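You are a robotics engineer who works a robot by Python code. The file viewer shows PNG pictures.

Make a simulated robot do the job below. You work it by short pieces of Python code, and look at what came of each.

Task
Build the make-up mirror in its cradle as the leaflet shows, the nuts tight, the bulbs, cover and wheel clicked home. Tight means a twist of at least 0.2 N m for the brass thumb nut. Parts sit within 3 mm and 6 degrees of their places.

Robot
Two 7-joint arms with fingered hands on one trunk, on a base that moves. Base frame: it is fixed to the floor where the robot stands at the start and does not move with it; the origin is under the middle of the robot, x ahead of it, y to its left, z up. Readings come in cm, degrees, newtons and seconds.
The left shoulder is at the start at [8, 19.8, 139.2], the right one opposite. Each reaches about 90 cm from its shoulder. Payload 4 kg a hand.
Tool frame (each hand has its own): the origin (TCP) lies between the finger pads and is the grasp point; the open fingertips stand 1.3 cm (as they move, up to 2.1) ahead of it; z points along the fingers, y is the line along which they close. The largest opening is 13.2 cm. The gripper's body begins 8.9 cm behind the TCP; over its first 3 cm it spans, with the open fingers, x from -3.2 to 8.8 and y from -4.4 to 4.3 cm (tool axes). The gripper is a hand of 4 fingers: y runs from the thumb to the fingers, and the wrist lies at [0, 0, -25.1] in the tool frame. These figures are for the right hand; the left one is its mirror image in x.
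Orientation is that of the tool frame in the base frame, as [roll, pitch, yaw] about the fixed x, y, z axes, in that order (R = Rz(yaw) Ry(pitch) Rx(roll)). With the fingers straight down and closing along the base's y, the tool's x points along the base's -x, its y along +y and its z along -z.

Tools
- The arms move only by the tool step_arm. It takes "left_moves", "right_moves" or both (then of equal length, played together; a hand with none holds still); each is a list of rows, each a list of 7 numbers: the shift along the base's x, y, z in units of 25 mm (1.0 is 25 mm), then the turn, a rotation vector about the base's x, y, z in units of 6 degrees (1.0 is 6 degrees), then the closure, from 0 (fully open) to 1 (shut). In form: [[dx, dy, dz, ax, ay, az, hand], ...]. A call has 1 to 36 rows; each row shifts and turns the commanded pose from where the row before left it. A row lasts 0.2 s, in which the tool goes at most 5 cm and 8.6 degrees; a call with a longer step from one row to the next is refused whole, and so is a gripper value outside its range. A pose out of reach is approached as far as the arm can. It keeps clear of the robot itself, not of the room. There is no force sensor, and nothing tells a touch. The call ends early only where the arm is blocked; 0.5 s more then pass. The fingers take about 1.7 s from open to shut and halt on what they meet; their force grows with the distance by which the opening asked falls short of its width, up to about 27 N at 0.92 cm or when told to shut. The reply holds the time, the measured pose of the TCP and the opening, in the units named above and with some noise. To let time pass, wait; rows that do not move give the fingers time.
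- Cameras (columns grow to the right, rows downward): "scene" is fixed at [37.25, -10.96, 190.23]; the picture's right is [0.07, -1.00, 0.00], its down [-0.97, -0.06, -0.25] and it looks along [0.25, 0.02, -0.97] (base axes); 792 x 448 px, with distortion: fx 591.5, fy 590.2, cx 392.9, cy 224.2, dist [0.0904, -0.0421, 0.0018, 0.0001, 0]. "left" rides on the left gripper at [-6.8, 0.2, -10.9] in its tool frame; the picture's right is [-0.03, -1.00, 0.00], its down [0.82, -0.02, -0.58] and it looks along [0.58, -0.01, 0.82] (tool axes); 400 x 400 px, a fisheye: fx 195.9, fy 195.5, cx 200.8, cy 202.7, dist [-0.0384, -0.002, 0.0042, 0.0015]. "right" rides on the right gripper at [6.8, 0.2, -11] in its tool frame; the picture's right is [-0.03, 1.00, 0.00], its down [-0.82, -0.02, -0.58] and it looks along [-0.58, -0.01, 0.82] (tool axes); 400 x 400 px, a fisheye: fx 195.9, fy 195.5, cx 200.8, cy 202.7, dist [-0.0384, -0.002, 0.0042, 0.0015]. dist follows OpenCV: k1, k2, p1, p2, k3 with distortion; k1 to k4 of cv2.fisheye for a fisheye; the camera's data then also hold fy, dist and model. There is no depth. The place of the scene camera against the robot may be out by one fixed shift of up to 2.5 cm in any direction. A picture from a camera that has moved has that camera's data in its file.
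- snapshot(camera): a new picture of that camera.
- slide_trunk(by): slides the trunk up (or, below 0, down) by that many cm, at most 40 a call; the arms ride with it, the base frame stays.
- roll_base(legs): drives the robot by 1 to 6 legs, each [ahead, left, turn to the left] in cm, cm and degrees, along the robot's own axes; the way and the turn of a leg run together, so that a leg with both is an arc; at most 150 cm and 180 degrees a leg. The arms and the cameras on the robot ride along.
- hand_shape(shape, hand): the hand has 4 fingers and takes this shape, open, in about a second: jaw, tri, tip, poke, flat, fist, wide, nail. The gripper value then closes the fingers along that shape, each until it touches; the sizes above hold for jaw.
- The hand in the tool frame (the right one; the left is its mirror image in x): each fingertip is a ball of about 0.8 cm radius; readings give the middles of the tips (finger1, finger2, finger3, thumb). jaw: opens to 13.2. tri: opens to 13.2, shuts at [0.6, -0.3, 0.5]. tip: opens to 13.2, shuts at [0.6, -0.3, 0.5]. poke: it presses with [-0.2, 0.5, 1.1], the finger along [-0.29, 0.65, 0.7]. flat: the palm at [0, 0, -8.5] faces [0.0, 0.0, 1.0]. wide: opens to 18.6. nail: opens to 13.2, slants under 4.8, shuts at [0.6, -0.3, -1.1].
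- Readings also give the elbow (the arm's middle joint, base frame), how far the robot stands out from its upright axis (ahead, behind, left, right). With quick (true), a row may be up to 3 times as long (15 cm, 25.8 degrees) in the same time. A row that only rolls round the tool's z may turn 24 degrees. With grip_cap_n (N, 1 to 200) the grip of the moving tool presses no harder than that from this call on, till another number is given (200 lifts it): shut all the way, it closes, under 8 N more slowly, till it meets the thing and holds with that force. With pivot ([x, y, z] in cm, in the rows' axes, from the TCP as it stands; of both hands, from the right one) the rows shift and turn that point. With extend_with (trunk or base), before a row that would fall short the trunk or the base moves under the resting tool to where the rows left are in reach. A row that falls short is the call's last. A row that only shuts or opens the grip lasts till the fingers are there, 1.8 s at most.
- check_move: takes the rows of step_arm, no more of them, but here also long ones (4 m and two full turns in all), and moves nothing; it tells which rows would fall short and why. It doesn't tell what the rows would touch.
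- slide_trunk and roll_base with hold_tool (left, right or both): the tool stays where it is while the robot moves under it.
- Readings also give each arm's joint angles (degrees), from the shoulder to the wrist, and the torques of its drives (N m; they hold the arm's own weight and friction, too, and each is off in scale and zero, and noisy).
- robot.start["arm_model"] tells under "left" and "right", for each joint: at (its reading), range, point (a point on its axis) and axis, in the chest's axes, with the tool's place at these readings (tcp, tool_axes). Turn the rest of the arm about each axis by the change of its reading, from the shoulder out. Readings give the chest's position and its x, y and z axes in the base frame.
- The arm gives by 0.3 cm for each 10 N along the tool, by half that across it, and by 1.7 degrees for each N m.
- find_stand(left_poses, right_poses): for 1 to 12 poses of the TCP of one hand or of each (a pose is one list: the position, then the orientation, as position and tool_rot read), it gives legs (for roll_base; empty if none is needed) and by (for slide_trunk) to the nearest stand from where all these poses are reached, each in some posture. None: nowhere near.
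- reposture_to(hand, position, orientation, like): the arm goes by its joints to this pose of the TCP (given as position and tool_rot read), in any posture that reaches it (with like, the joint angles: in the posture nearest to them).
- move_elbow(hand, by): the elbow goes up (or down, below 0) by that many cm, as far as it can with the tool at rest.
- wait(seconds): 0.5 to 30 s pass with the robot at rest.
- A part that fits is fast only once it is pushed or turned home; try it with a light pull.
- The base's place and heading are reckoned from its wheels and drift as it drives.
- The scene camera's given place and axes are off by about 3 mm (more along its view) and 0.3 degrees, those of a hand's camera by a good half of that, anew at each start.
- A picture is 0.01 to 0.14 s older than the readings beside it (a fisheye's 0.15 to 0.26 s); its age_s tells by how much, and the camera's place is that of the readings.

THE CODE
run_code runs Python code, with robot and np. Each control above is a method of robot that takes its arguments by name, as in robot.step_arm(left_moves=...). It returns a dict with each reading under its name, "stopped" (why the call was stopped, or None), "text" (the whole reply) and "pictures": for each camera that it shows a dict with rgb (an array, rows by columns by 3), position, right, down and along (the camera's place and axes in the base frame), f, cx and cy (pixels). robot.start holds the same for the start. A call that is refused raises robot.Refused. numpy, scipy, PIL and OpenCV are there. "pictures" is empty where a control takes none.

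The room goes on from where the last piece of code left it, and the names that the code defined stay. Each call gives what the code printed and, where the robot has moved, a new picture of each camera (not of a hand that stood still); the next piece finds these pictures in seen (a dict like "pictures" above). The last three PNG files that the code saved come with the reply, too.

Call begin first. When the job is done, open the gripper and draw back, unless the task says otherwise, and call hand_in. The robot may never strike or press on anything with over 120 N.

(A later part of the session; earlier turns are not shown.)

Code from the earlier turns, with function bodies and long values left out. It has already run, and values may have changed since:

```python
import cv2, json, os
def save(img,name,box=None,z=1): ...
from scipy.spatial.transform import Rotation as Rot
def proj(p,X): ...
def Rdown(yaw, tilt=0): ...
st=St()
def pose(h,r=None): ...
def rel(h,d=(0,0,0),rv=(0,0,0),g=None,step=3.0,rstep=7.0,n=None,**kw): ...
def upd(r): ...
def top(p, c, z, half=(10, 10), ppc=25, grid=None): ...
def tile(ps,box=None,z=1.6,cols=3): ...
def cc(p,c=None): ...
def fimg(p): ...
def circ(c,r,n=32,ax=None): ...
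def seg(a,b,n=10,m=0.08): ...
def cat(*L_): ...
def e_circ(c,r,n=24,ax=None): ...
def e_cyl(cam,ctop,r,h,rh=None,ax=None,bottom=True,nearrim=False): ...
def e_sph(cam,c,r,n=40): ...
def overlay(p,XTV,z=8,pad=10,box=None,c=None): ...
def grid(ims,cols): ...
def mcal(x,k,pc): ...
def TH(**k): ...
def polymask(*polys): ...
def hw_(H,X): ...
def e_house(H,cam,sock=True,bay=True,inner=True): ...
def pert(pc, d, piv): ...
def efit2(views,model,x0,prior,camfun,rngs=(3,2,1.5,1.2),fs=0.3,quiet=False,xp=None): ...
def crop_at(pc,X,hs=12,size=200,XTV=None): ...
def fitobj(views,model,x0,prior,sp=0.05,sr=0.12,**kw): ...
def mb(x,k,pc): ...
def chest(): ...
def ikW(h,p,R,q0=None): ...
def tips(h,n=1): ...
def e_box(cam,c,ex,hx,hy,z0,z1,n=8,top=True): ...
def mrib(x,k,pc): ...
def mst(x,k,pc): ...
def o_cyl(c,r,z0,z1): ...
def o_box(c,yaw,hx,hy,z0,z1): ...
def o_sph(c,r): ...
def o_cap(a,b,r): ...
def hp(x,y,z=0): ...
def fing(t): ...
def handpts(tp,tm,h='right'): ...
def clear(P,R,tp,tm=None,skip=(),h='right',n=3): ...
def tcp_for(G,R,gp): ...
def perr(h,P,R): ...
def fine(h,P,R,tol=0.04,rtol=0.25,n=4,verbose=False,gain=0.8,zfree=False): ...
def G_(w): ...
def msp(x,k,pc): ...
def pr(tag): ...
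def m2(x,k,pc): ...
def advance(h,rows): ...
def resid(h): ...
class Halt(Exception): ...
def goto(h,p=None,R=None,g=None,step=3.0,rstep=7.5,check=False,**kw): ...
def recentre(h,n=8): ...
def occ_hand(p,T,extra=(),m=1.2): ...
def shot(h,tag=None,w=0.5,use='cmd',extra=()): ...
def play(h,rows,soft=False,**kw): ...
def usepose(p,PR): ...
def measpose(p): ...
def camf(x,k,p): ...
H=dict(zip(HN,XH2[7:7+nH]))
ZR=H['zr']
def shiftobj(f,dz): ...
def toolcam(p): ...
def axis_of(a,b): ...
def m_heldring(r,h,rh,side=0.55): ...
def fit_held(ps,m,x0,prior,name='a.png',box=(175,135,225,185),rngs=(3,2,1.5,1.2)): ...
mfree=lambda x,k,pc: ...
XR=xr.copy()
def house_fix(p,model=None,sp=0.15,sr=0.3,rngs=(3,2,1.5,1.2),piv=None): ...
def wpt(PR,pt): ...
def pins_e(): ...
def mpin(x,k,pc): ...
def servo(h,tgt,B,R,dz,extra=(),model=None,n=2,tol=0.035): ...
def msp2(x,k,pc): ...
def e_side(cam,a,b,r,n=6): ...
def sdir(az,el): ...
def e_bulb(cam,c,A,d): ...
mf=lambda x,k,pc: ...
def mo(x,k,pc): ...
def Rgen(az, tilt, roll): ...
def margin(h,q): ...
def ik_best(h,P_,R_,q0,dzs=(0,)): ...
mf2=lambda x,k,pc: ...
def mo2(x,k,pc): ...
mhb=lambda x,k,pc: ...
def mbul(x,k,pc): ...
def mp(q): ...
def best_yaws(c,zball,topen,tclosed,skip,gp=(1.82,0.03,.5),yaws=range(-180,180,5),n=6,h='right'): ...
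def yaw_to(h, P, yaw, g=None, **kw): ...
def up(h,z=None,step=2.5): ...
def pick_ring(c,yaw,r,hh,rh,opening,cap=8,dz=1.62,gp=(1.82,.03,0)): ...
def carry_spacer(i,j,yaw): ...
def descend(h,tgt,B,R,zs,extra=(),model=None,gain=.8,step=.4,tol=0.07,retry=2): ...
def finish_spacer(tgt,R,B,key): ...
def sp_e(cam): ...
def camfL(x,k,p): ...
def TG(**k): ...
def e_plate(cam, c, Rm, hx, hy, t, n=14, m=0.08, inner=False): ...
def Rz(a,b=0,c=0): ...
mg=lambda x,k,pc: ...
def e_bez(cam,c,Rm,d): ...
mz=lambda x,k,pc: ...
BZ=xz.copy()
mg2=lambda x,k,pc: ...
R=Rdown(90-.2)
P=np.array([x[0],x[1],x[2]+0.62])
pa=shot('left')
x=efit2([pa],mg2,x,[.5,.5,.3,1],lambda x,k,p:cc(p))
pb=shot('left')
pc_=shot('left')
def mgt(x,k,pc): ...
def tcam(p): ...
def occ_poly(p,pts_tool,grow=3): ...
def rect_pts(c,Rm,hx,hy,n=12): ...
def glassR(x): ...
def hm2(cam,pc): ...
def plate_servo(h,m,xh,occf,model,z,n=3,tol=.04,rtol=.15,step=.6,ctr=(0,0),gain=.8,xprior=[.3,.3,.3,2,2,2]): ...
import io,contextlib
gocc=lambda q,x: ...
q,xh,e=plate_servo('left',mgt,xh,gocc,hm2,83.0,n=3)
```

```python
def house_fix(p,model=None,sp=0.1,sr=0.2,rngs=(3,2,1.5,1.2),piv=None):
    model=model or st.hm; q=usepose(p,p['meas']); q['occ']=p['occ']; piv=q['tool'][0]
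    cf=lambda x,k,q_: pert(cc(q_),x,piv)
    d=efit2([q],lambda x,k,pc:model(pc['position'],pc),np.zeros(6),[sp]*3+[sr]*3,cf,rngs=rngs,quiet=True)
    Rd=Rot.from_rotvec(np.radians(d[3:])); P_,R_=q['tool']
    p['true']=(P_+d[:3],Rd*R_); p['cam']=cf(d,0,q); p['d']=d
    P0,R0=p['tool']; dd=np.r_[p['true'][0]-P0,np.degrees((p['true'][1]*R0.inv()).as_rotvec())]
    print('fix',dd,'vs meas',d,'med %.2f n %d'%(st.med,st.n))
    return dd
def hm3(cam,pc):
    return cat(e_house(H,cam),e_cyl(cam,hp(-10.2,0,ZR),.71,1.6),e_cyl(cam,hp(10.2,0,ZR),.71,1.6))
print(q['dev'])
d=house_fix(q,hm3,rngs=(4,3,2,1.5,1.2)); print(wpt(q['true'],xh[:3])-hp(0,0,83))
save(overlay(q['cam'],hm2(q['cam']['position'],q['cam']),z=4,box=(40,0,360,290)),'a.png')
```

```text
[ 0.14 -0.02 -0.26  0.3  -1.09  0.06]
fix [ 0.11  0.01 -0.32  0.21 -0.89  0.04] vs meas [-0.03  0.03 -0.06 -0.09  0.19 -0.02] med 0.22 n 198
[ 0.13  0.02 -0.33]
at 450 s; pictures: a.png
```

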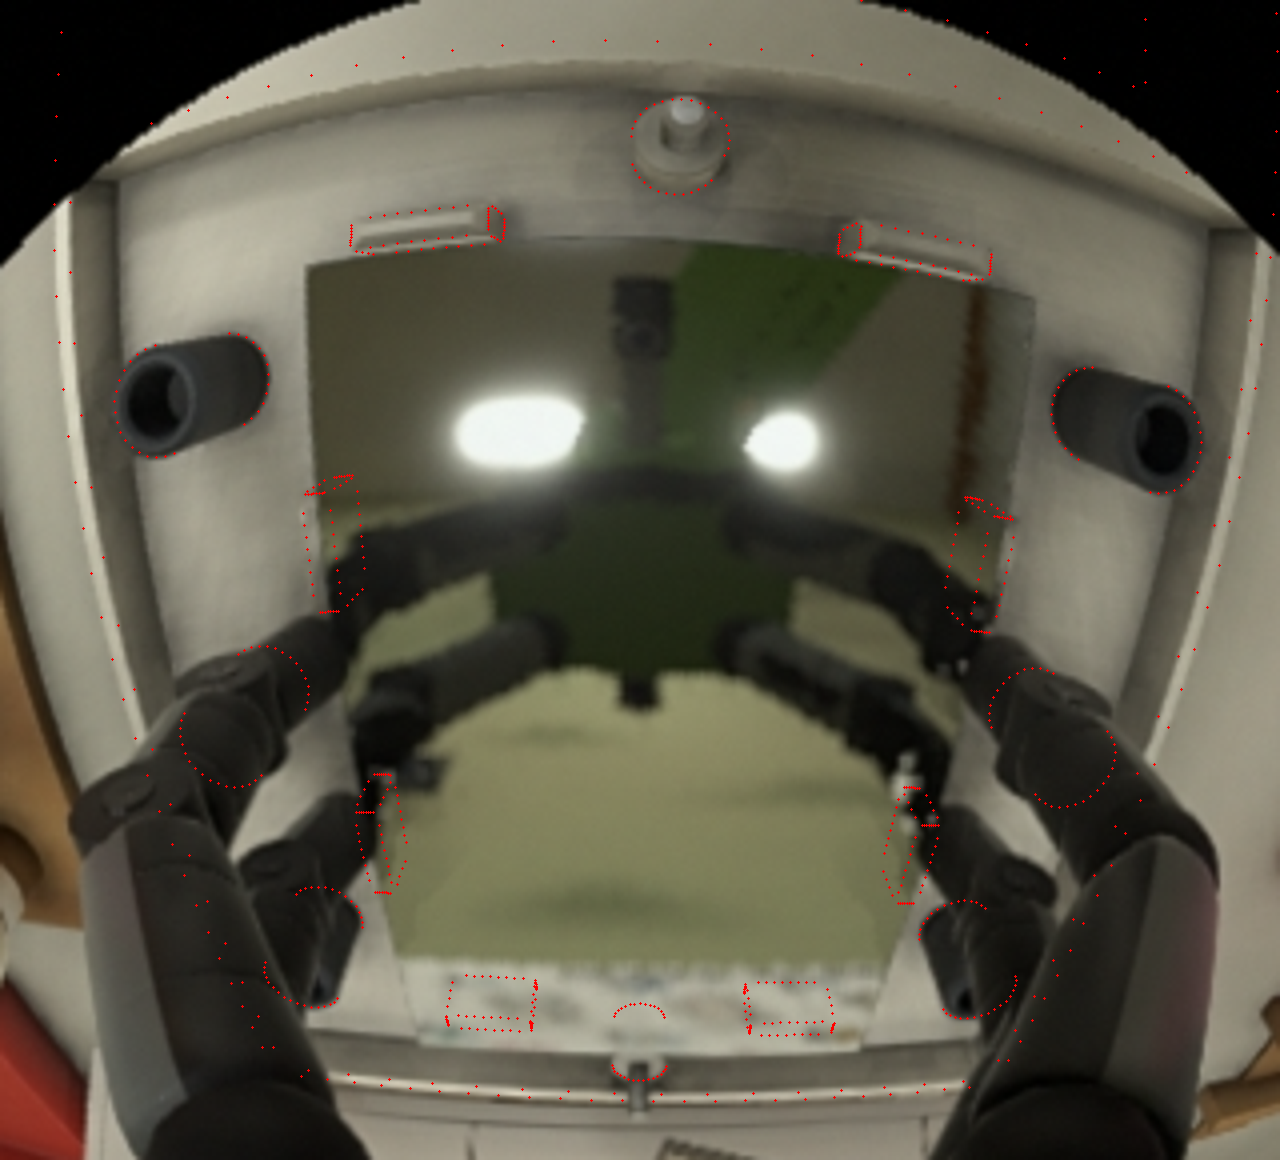

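```python
st.cmd['left']=q['true']
q,xh,e=plate_servo('left',mgt,xh,gocc,hm3,82.7,n=3)
for z in(82.5,82.35,82.2):
    q,xh,e=plate_servo('left',mgt,xh,gocc,hm3,z,n=1,gain=.6); print(q['tips'])
    if e[2]>.12: break
```

```text
z 82.7 err [-0.01 -0.04  0.07] [ 0.27 -0.46 -0.07] held [-0.08 -0.16  0.52 -0.21  0.26  0.5 ] med 0.19 0.21 n 209 dev [ 0.07 -0.04  0.18]
z 82.7 err [-0.04  0.02  0.05] [ 0.27  0.09 -0.06] held [-0.08 -0.17  0.52 -0.25  0.29  0.49] med 0.21 0.20 n 210 dev [ 0.07 -0.05  0.18]
z 82.7 err [ 0.05 -0.05  0.06] [-0.11  0.33 -0.03] held [-0.07 -0.17  0.51 -0.19  0.16  0.48] med 0.22 0.20 n 207 dev [ 0.06 -0.01  0.21]
z 82.5 err [-0.03 -0.05  0.06] [ 0.1  -0.18  0.01] held [-0.08 -0.17  0.51 -0.05  0.17  0.44] med 0.19 0.21 n 207 dev [-0.09 -0.09  0.12]
[[-1.85  5.9   0.55]
 [ 1.75  5.99  0.52]
 [ 1.79 -6.09  0.61]
 [-1.83 -6.1   0.58]]
z 82.35 err [-0.04 -0.02  0.16] [-0.04 -0.18 -0.04] held [-0.07 -0.17  0.5  -0.13  0.09  0.44] med 0.18 0.23 n 208 dev [ 0.04 -0.04  0.23]
[[-1.85  5.9   0.55]
 [ 1.75  5.99  0.52]
 [ 1.79 -6.09  0.61]
 [-1.83 -6.1   0.58]]
at 455 s; pictures: scene
```

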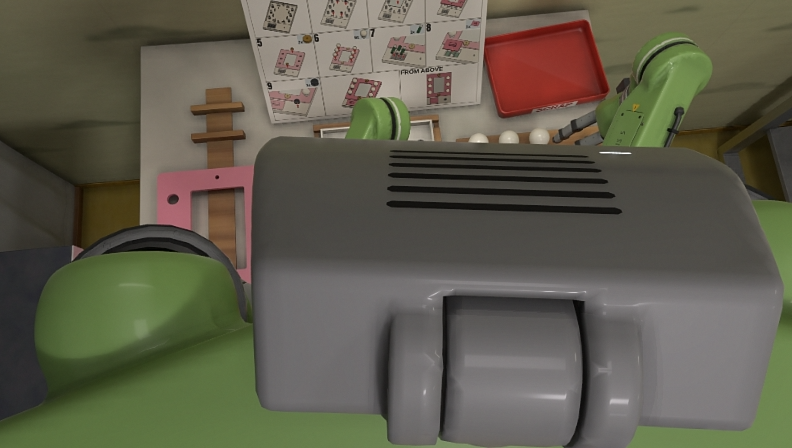

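```python
q,xh,e=plate_servo('left',mgt,xh,gocc,hm3,82.2,n=1,gain=0); print(q['tips'])
if np.linalg.norm(e[:2])>.07: rel('left',[-e[0],-e[1],0])
rel('left',[0,0,.1])
rel('left',g=G_(11.5)); pa=shot('left'); print(pa['tips'])
rel('left',g=G_(12.2)); rel('left',[0,0,3],step=.6); pb=shot('left'); house_fix(pb,hm3); st.cmd['left']=pb['true']
mgw=lambda x,k,pc: e_plate(pc['position'],hp(x[0],x[1],x[2]),Rz(H['phi']+x[3],x[4],x[5]),8.5,5.5,.3)
x=efit2([pb['cam']],mgw,[0,0,81.75,0,0,0],[.3,.3,.3,2,2,2],lambda x,k,p:p); print(x)
save(overlay(pb['cam'],mgw(x,0,pb['cam']),z=4,box=(70,20,330,280)),'a.png')
```

```text
z 82.2 err [-0.01 -0.03  0.25] [ 0.16 -0.2   0.04] held [-0.08 -0.17  0.5  -0.02  0.16  0.45] med 0.17 0.21 n 206 dev [ 0.08 -0.1   0.28]
[[-1.85  5.9   0.55]
 [ 1.75  5.99  0.52]
 [ 1.79 -6.09  0.61]
 [-1.83 -6.1   0.58]]
[[-1.81  6.13  0.5 ]
 [ 1.78  6.32  0.58]
 [ 1.79 -6.81  0.55]
 [-1.75 -6.44  0.65]]
fix [ 0.05 -0.03 -0.08 -0.07  0.04 -0.02] vs meas [ 0.01 -0.01 -0.15  0.04  0.14 -0.05] med 0.20 n 286
fit n 50 med|r| 0.21
[ 0.05  0.02 81.81 -0.2   0.23 -0.49]
at 461 s; pictures: scene, left, a.png
```

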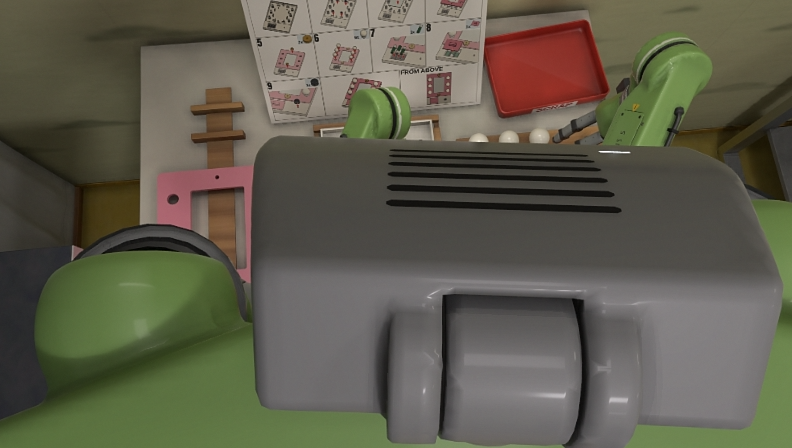

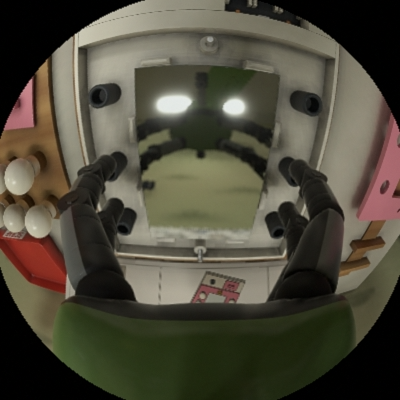

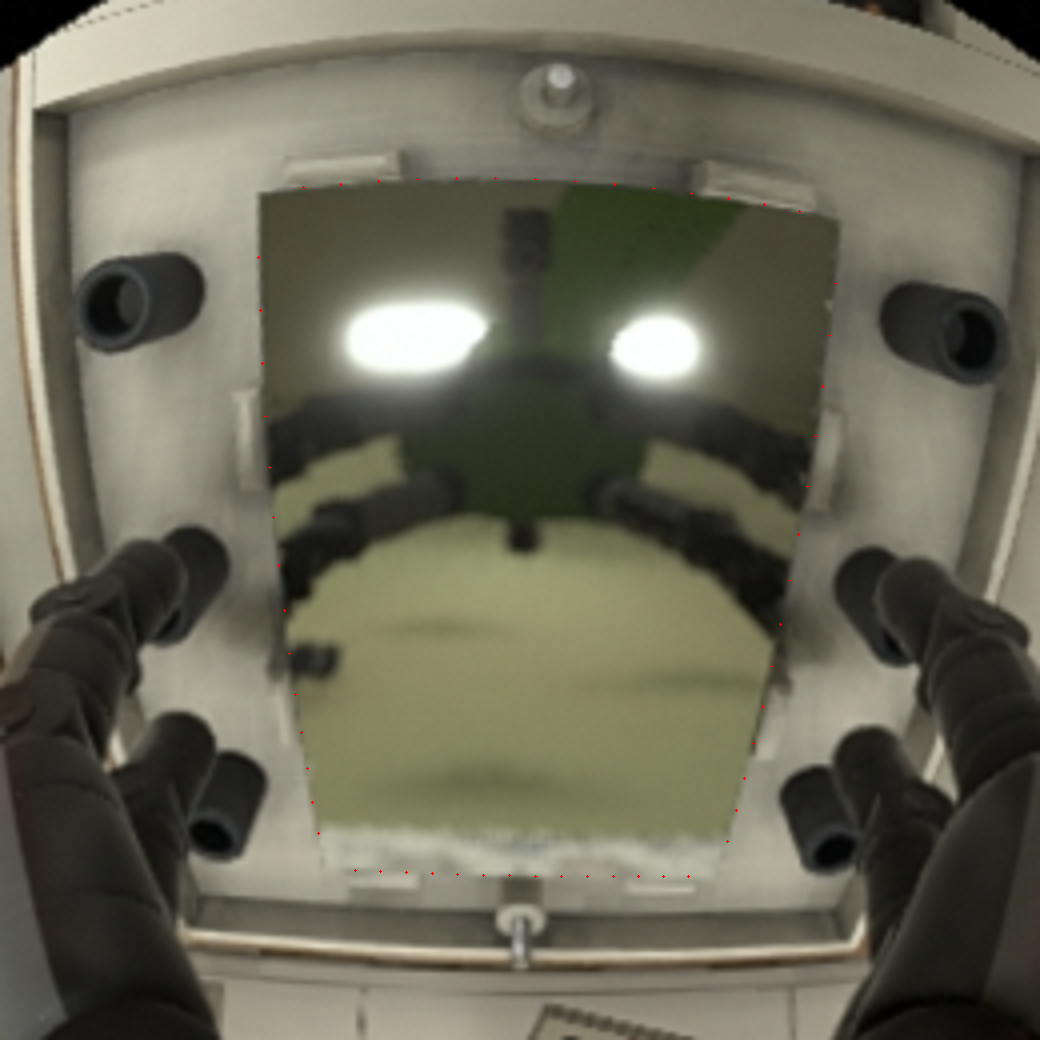

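```python
up('left',89); yaw_to('left',[70,-16,88],100,g=0); q=shot('left'); house_fix(q,hm3)
x=efit2([pb['cam'],q['cam']],mgw,x,[.3,.3,.3,2,2,2],lambda x,k,p:p); print('glass',x)
save(overlay(q['cam'],mgw(x,0,q['cam']),z=3.5,box=(50,30,350,250)),'b.png')
BZD=[12,11,.66,8,5,1.05,.36]
mzw=lambda x,k,pc: e_bez(pc['position'],x[:3],Rz(x[3]),BZD)
def rail(x): return np.array(x[:3])+Rz(x[3])@[0,8,0]
P=rail(BZ); yaw_to('left',[P[0],P[1],89],180,g=G_(7.4)); goto('left',P+[0,0,2.3],Rdown(180+BZ[3]),step=1.5); p=shot('left'); print(p['dev'],st.r['left_joint angles'])
xz=efit2([usepose(p,p['meas'])],mzw,BZ[:4],[.5,.5,.3,1],lambda x,k,p:cc(p),rngs=(4,3,2,1.5,1.2)); print(xz)
save(overlay(usepose(p,p['meas']),mzw(xz,0,cc(p)),z=3,box=(0,0,400,300)),'a.png')
```

```text
fix [-0.01  0.04  0.07 -0.04  0.15 -0.1 ] vs meas [-0.03  0.1  -0.08  0.21  0.   -0.05] med 0.20 n 369
fit n 102 med|r| 0.34
glass [ 0.05 -0.08 81.84 -0.62  0.03  0.78]
[-0.05 -0.    0.11 -0.07  0.08  0.02] [41.2, -17.2, 29.2, 90.0, 134.6, 127.7, 3.6]
fit n 218 med|r| 0.18
[63.48 12.88 82.94 -0.21]
at 470 s; pictures: scene, left, b.png, a.png
```

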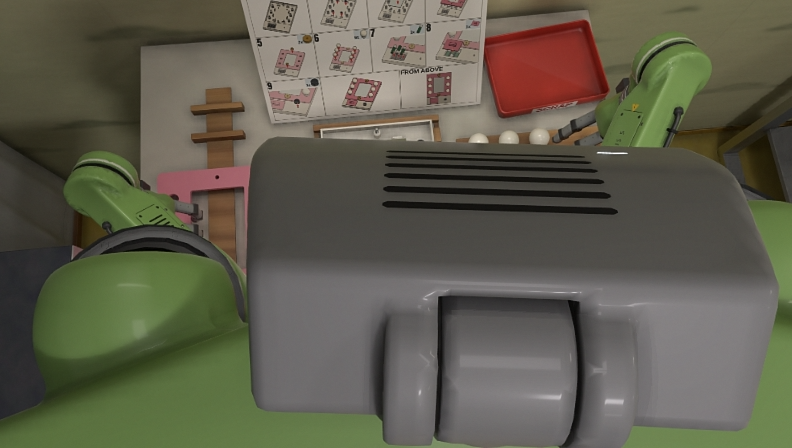

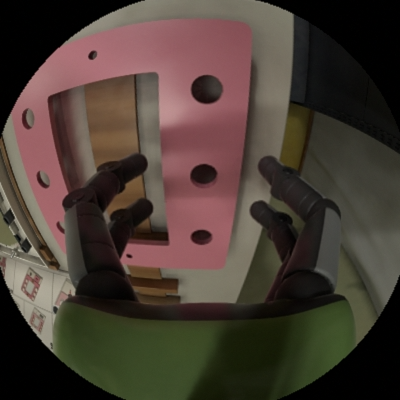

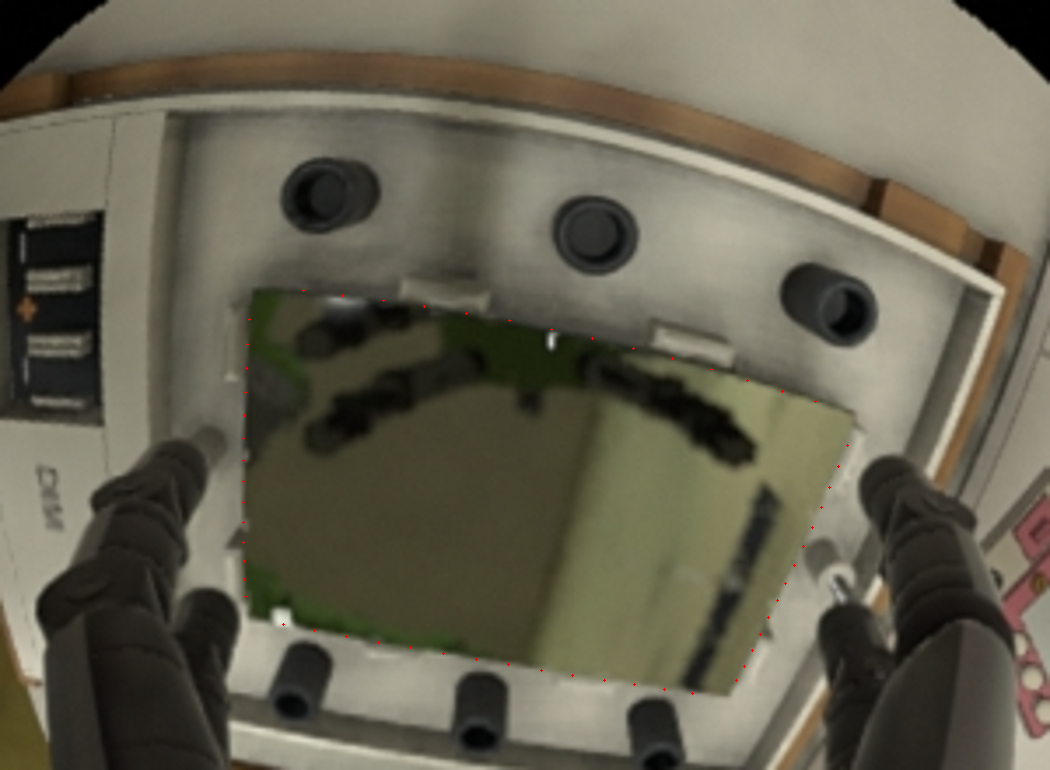

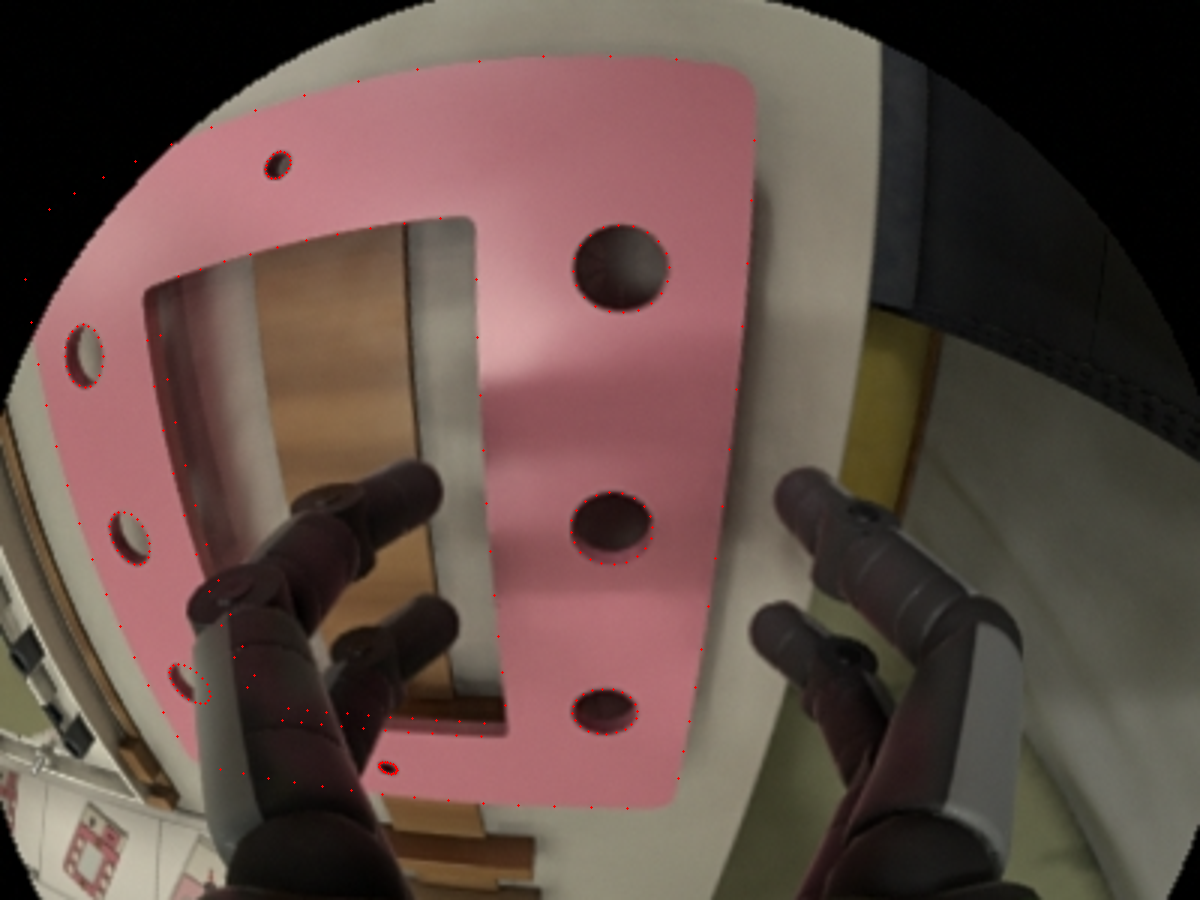

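```python
for c in(pb['cam'],q['cam']):
    print(efit2([c],mgw,[0,0,81.8,0,0,0],[.3,.3,.3,2,2,2],lambda x,k,p:p,rngs=(4,3,2,1.5,1.2,1.2)),st.sd)
print(efit2([pb['cam'],q['cam']],mgw,[0,0,81.8,0,0,0],[.3,.3,.3,2,2,2],lambda x,k,p:p,rngs=(4,3,2,1.5,1.2,1.2)),st.sd)
ims=[]
for c in(pb['cam'],q['cam']):
    ims.append(top(c,(H['u0'],H['v0']),81.8,(10.5,7.5),45,1))
save(np.hstack(ims),'a.png')
c=pb['cam']; n_=c['position']-[0,0,10]; save(np.clip(crop_at(c,n_,18,500).astype(float)*2.5,0,255).astype(np.uint8),'b.png')
```

```text
fit n 51 med|r| 0.21
[ 0.04 -0.09 81.82 -0.49 -0.33  1.72] [0.01 0.02 0.02 0.08 0.15 0.38]
fit n 52 med|r| 0.28
[ 0.07 -0.09 81.86 -0.75  0.39  0.71] [0.02 0.01 0.02 0.13 0.3  0.2 ]
fit n 101 med|r| 0.36
[ 0.05 -0.08 81.84 -0.62 -0.01  0.86] [0.01 0.01 0.01 0.06 0.12 0.16]
at 470 s; pictures: a.png, b.png
```

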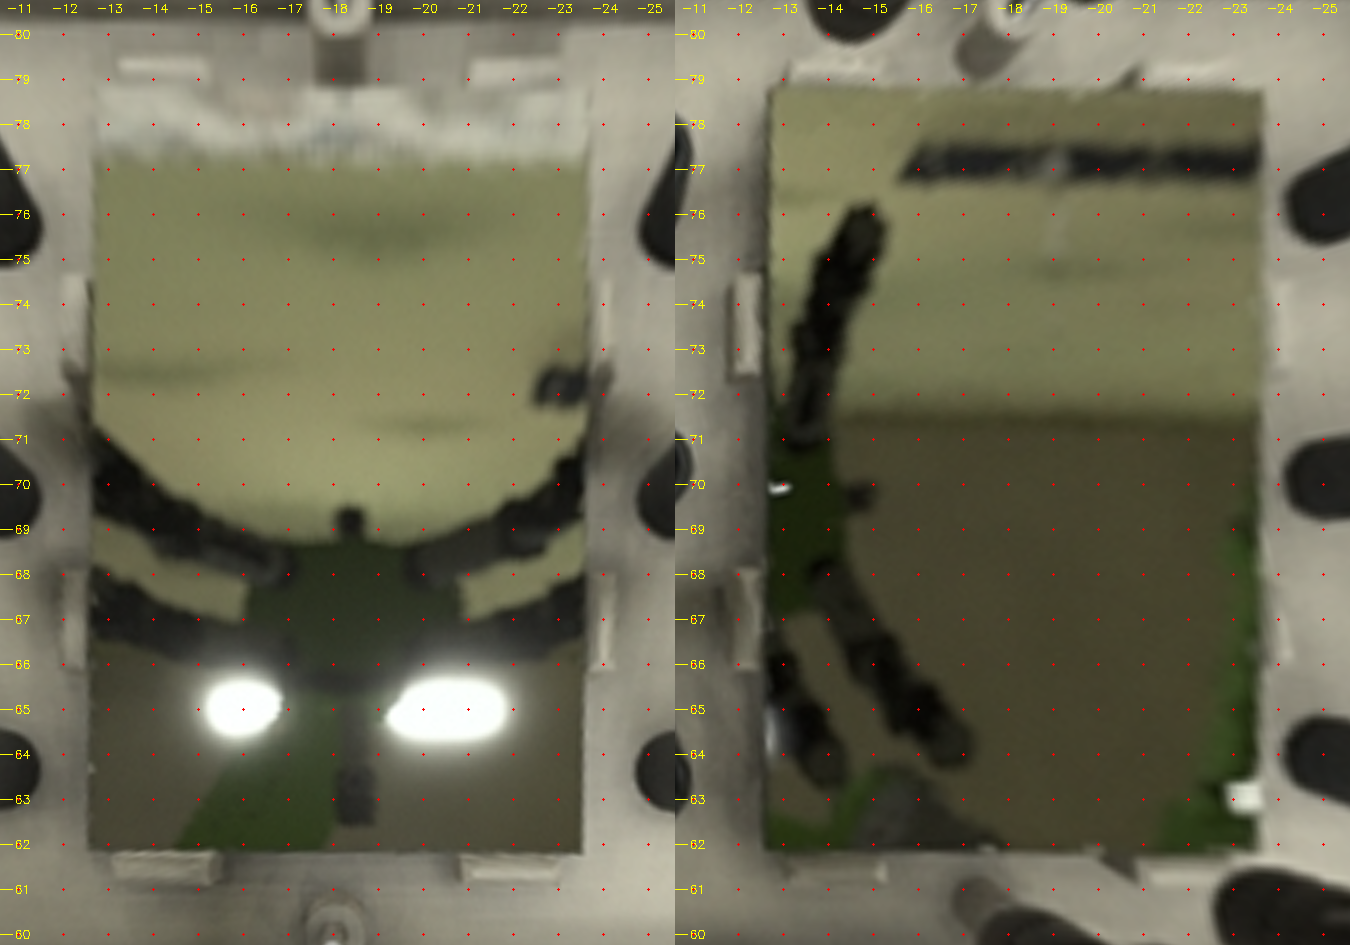

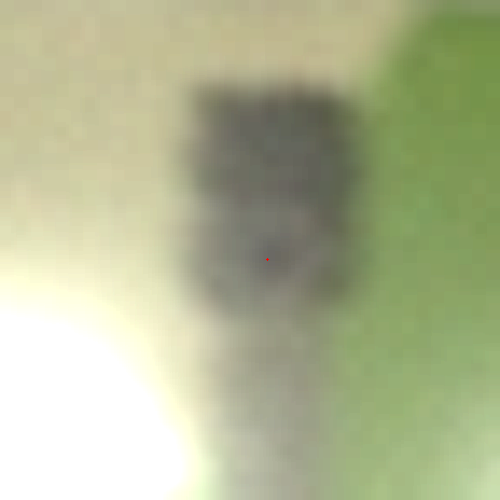

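```python
xc=xz.copy(); xc[:3]-=p['dev'][:3]*.7
R=Rdown(180+xc[3]); P=rail(xc)+[0,0,.27]
goto('left',P,R,step=.6); rel('left',g=G_(6.6)); pa=shot('left')
def mzt(x,k,pc): return e_bez(pc['position'],x[:3],glassR(x),BZD)
x0=[0,8,.27,0,0,0]
xh=efit2([tcam(pa)],mzt,x0,[.5,.5,.5,3,3,3],lambda x,k,p:p,rngs=(4,3,2,1.5,1.2)); print(xh,pa['tips'])
rel('left',g=1,grip_cap_n=8); rel('left',g=1,grip_cap_n=200); pb=shot('left')
xh=efit2([tcam(pb)],mzt,xh,[.5,.5,.5,3,3,3],lambda x,k,p:p); print(xh,pb['tips'])
ims=[pa,pb]
for i in range(3):
    rel('left',[0,0,.35],step=.15); q=shot('left'); xh=efit2([tcam(q)],mzt,xh,[.5,.5,.5,3,3,3],lambda x,k,p:p,rngs=(5,4,3,2,1.5,1.2)); print(xh,q['dev'])
print(q['tips']); save(tile([pa,q],z=2,cols=2),'a.png')
```

```text
fit n 201 med|r| 0.16
[-0.01  7.94  0.34  0.11  0.16  0.06] [[-1.77  4.12  0.45]
 [ 1.84  4.16  0.6 ]
 [ 1.82 -4.07  0.53]
 [-1.9  -4.12  0.61]]
fit n 184 med|r| 0.16
[-0.    7.96  0.28  0.2   0.12  0.  ] [[-1.79  3.49  0.49]
 [ 1.7   3.56  0.53]
 [ 1.86 -3.48  0.48]
 [-1.91 -3.35  0.44]]
fit n 185 med|r| 0.18
[-0.    7.96  0.33  0.52  0.23 -0.03] [ 0.12  0.13  0.02  0.11 -0.01  0.11]
fit n 182 med|r| 0.18
[-0.    7.96  0.33  0.52  0.24 -0.03] [ 0.09  0.07  0.09  0.09 -0.    0.03]
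fit n 184 med|r| 0.18
[-0.    7.96  0.33  0.53  0.23 -0.03] [ 0.03  0.16  0.21  0.3  -0.01  0.18]
[[-1.79  3.49  0.49]
 [ 1.7   3.56  0.53]
 [ 1.86 -3.48  0.48]
 [-1.91 -3.35  0.44]]
at 479 s; pictures: scene, left, a.png
```

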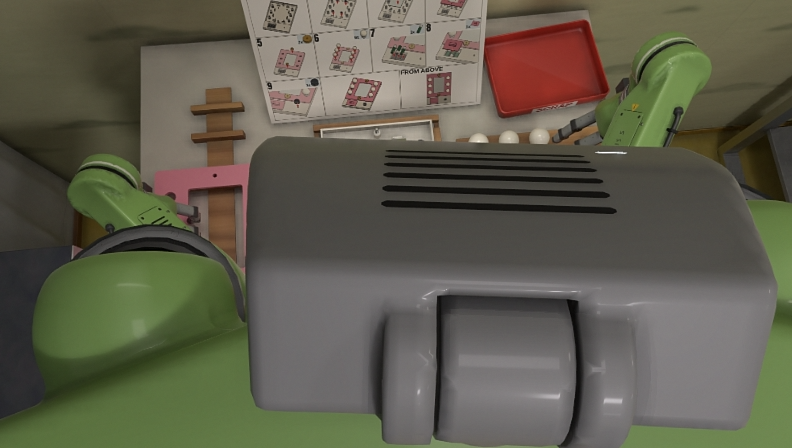

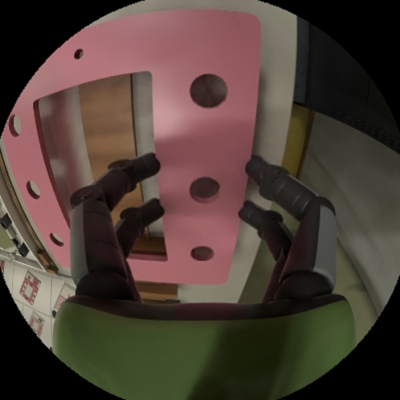

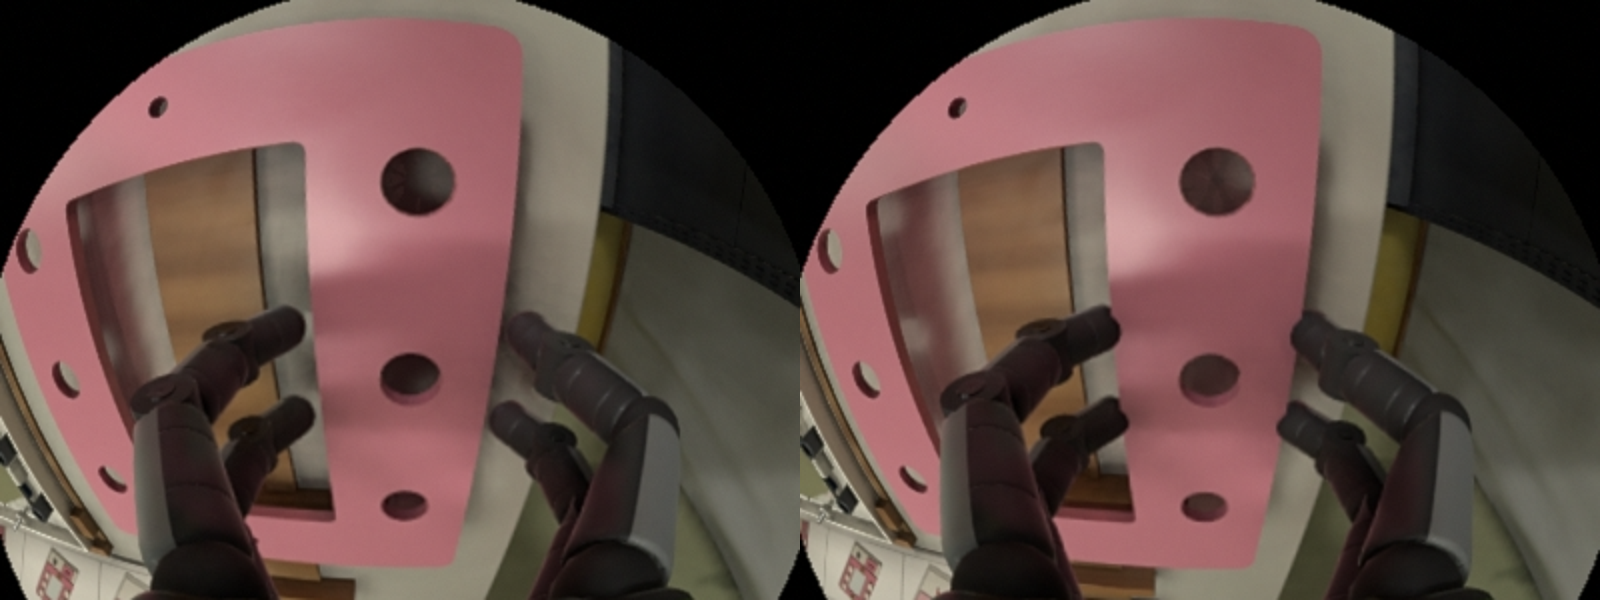

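```python
goto('left',[st.cmd['left'][0][0],st.cmd['left'][0][1],87.2],step=.8)
T=hp(0,0,86.6); R=Rot.from_euler('z',H['phi'],degrees=True)*Rot.from_matrix(glassR(xh)).inv()
goto('left',tcp_for(T,R,xh[:3]),R,step=1.5); q=shot('left'); xh=efit2([tcam(q)],mzt,xh,[.5,.5,.5,3,3,3],lambda x,k,p:p); print(xh,q['dev'],st.r['left_joint angles'])
st.cmd['right']=pose('right')
yaw_to('right',[68,-40,92],90); goto('right',[67,-31,90.5]); pr_=shot('right'); print(pr_['dev'],st.r['right_joint angles'])
q=shot('left'); print(q['dev'])
```

```text
fit n 192 med|r| 0.21
[ 0.02  7.96  0.4   0.82  0.31 -0.05] [0.12 0.14 0.09 0.03 0.15 0.2 ] [-15.9, -14.0, 24.7, 95.4, 130.3, 135.0, 56.2]
[-0.16 -0.03  0.14  0.43 -0.16 -0.23] [-17.5, -33.2, 50.2, 89.8, 129.7, 135.2, -33.2]
[ 0.05  0.24 -0.02  0.02  0.1   0.18]
at 491 s; pictures: scene, right, left
```

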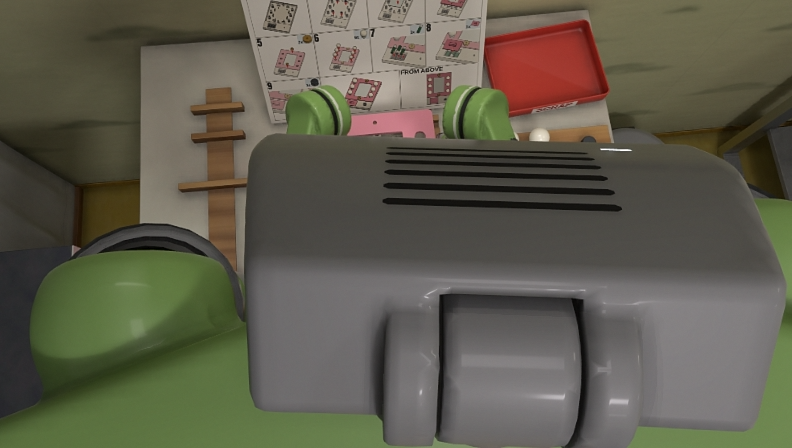

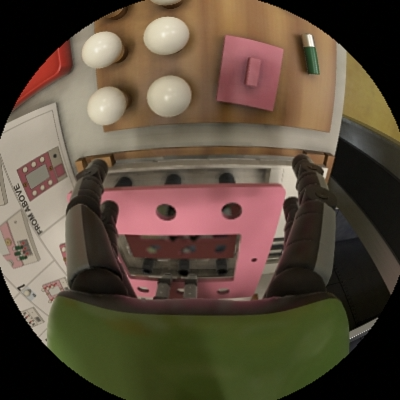

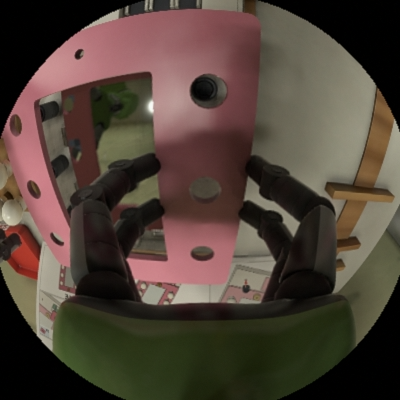

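```python
def occ_bez(pc,c,Rm,t=.66,holes=True,grow=2):
    M=np.zeros((400,400),np.uint8)
    for dz in(0,-t):
        cv2.fillPoly(M,[proj(pc,rect_pts(np.array(c)+Rm[:,2]*dz,Rm,12,11,24)).round().astype(np.int32)],1)
    if holes:
        for (a,b) in[(6.6*i,8.2*j) for i in(-1,0,1) for j in(-1,1)]:
            Hs=[]
            for dz in(0,-t):
                m=np.zeros((400,400),np.uint8); cv2.fillPoly(m,[proj(pc,circ(np.array(c)+Rm@[a,b,dz],1.05,20)[0]).round().astype(np.int32)],1); Hs.append(m)
            M[(Hs[0]&Hs[1])>0]=0
    return cv2.dilate(M,np.ones((2*grow-1,2*grow-1),np.uint8))>0
def hm4(cam,pc):
    o=[e_house(H,cam,inner=False)]
    for i in(-1,0,1):
        for j in(-1,1): o.append(e_circ(hp(6.6*i,8.2*j,H['zs']),.66,20))
    return cat(*o)
def bez_state(xh,viz=True):
    ql=shot('left'); qr=shot('right',w=.5)
    xh=efit2([tcam(ql)],mzt,xh,[.3,.3,.3,2,2,2],lambda x,k,p:p,quiet=True)
    PR=ql['meas']; c=wpt(PR,xh[:3]); Rm=PR[1].as_matrix()@glassR(xh)
    if Rm[0,0]<0: Rm=Rm@np.diag([-1,-1,1.])
    out=[]; ims=[]
    for q in(ql,qr):
        h0=q['occ'].copy(); q['occ']=h0|occ_bez(cc(usepose(q,q['meas'])),c,Rm)
        with contextlib.redirect_stdout(io.StringIO()): house_fix(q,hm4,sp=.08,sr=.15)
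        mh,nh=st.med,st.n; cam=dict(q['cam']); cam['occ']=h0
        mb_=lambda x,k,pc: e_bez(pc['position'],c+x[:3],Rot.from_rotvec(np.radians(x[3:])).as_matrix()@Rm,BZD)
        x=efit2([cam],mb_,np.zeros(6),[.2]*3+[.5]*3,lambda x,k,p:p,quiet=True)
        c2=c+x[:3]; R2=Rot.from_rotvec(np.radians(x[3:]))*Rot.from_matrix(Rm)
        e=np.r_[c2-hp(0,0,0),np.degrees((R2*Rot.from_euler('z',-H['phi'],degrees=True)).as_rotvec())]; out.append(e)
        print(q['hand'],'bezel',e,'house med %.2f n %d bez med %.2f'%(mh,nh,st.med),'d',q['d'])
        if viz:
            X,T_,v=hm4(cam['position'],cam); uv=np.clip(proj(cam,X).round().astype(int),0,399); v=v&~q['occ'][uv[:,1],uv[:,0]]
            ims.append(overlay(cam,cat((X,T_,v),mb_(x,0,cam)),z=2.6,box=(0,0,300,300) if q is ql else (70,40,370,340)))
    if viz: save(np.hstack(ims),'a.png')
    return xh,out,ql
goto('right',[65,-27.5,90])
P_,R_=st.cmd['left']; st.cmd['left']=(P_+[.08,.19,.03],R_)
T=hp(0,0,84.9); R=Rot.from_euler('z',H['phi'],degrees=True)*Rot.from_matrix(glassR(xh)).inv()
goto('left',tcp_for(T,R,xh[:3]),R,step=.6)
xh,out,ql=bez_state(xh); print(xh)
```

```text
left bezel [-0.06  0.11 85.05  0.23  0.37 -0.12] house med 0.27 n 47 bez med 0.20 d [-0.06  0.    0.15  0.    0.06 -0.07]
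right bezel [ 0.23 -0.34 85.12  0.36  0.6  -0.3 ] house med 0.31 n 82 bez med 0.21 d [ 0.13 -0.34  0.18  0.19  0.15 -0.24]
[0.01 7.98 0.41 0.94 0.11 0.21]
at 494 s; pictures: scene, right, left, a.png
```

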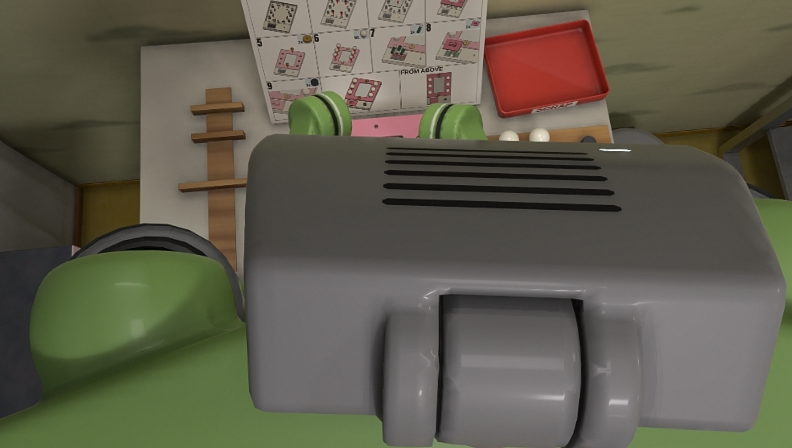

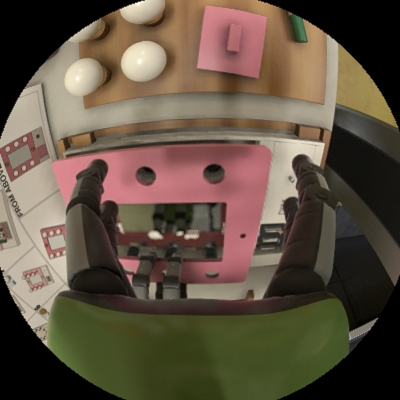

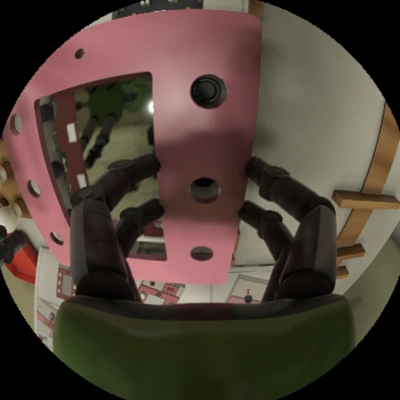

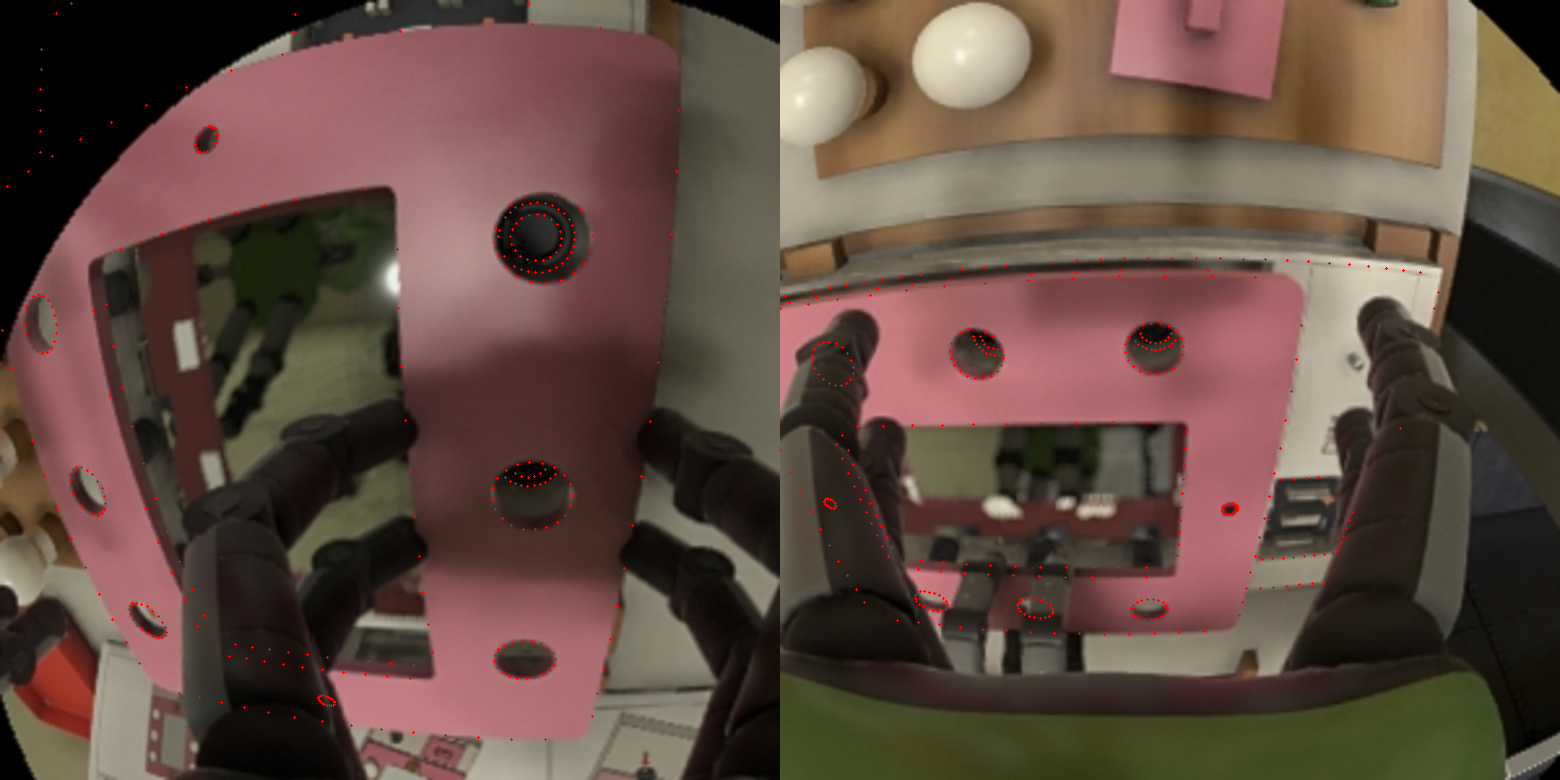

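```python
def hm4(cam,pc):
    z=ZR; o=[]
    def sg(a,b,n,ok=True):
        X,T,v=seg(hp(a[0],a[1],z),hp(b[0],b[1],z),n,.04); return X,T,v&ok
    cy=cam[1]-H['v0']; cx=cam[0]-H['u0']
    o+=[sg((12,11),(-20,11),40,cy<11),sg((12,-11),(-20,-11),40,cy>-11),sg((-20,11),(-20,-11),30,cx>-20),sg((12,11),(12,-11),24,cx<12)]
    o+=[sg((11.6,10.6),(-11.6,10.6),24),sg((11.6,-10.6),(-11.6,-10.6),24)]
    a,b,c,d=H['bx0'],H['bx1'],H['by0'],H['by1']
    o+=[sg((a,c),(a,d),12),sg((b,c),(b,d),12),sg((a,c),(b,c),10),sg((a,d),(b,d),10)]
    for i in(-1,0,1):
        for j in(-1,1): o+=[e_circ(hp(6.6*i,8.2*j,H['zs']),.66,20),e_cyl(cam,hp(6.6*i,8.2*j,H['zs']),.99,2.3,bottom=False)]
    return cat(*o)
rel('left',[.03,-.08,-.4],[-.2,-.3,.1],step=.3)
xh,out,ql=bez_state(xh); print(xh)
```

```text
left bezel [-0.07 -0.02 84.55 -0.11 -0.13  0.04] house med 0.36 n 64 bez med 0.20 d [-0.02  0.04 -0.02 -0.02  0.02  0.1 ]
right bezel [-0.08  0.01 84.46  0.08  0.05 -0.17] house med 0.21 n 95 bez med 0.20 d [-0.05  0.11 -0.09  0.09  0.09 -0.05]
[0.01 7.99 0.42 0.93 0.13 0.18]
at 496 s; pictures: scene, left, a.png
```

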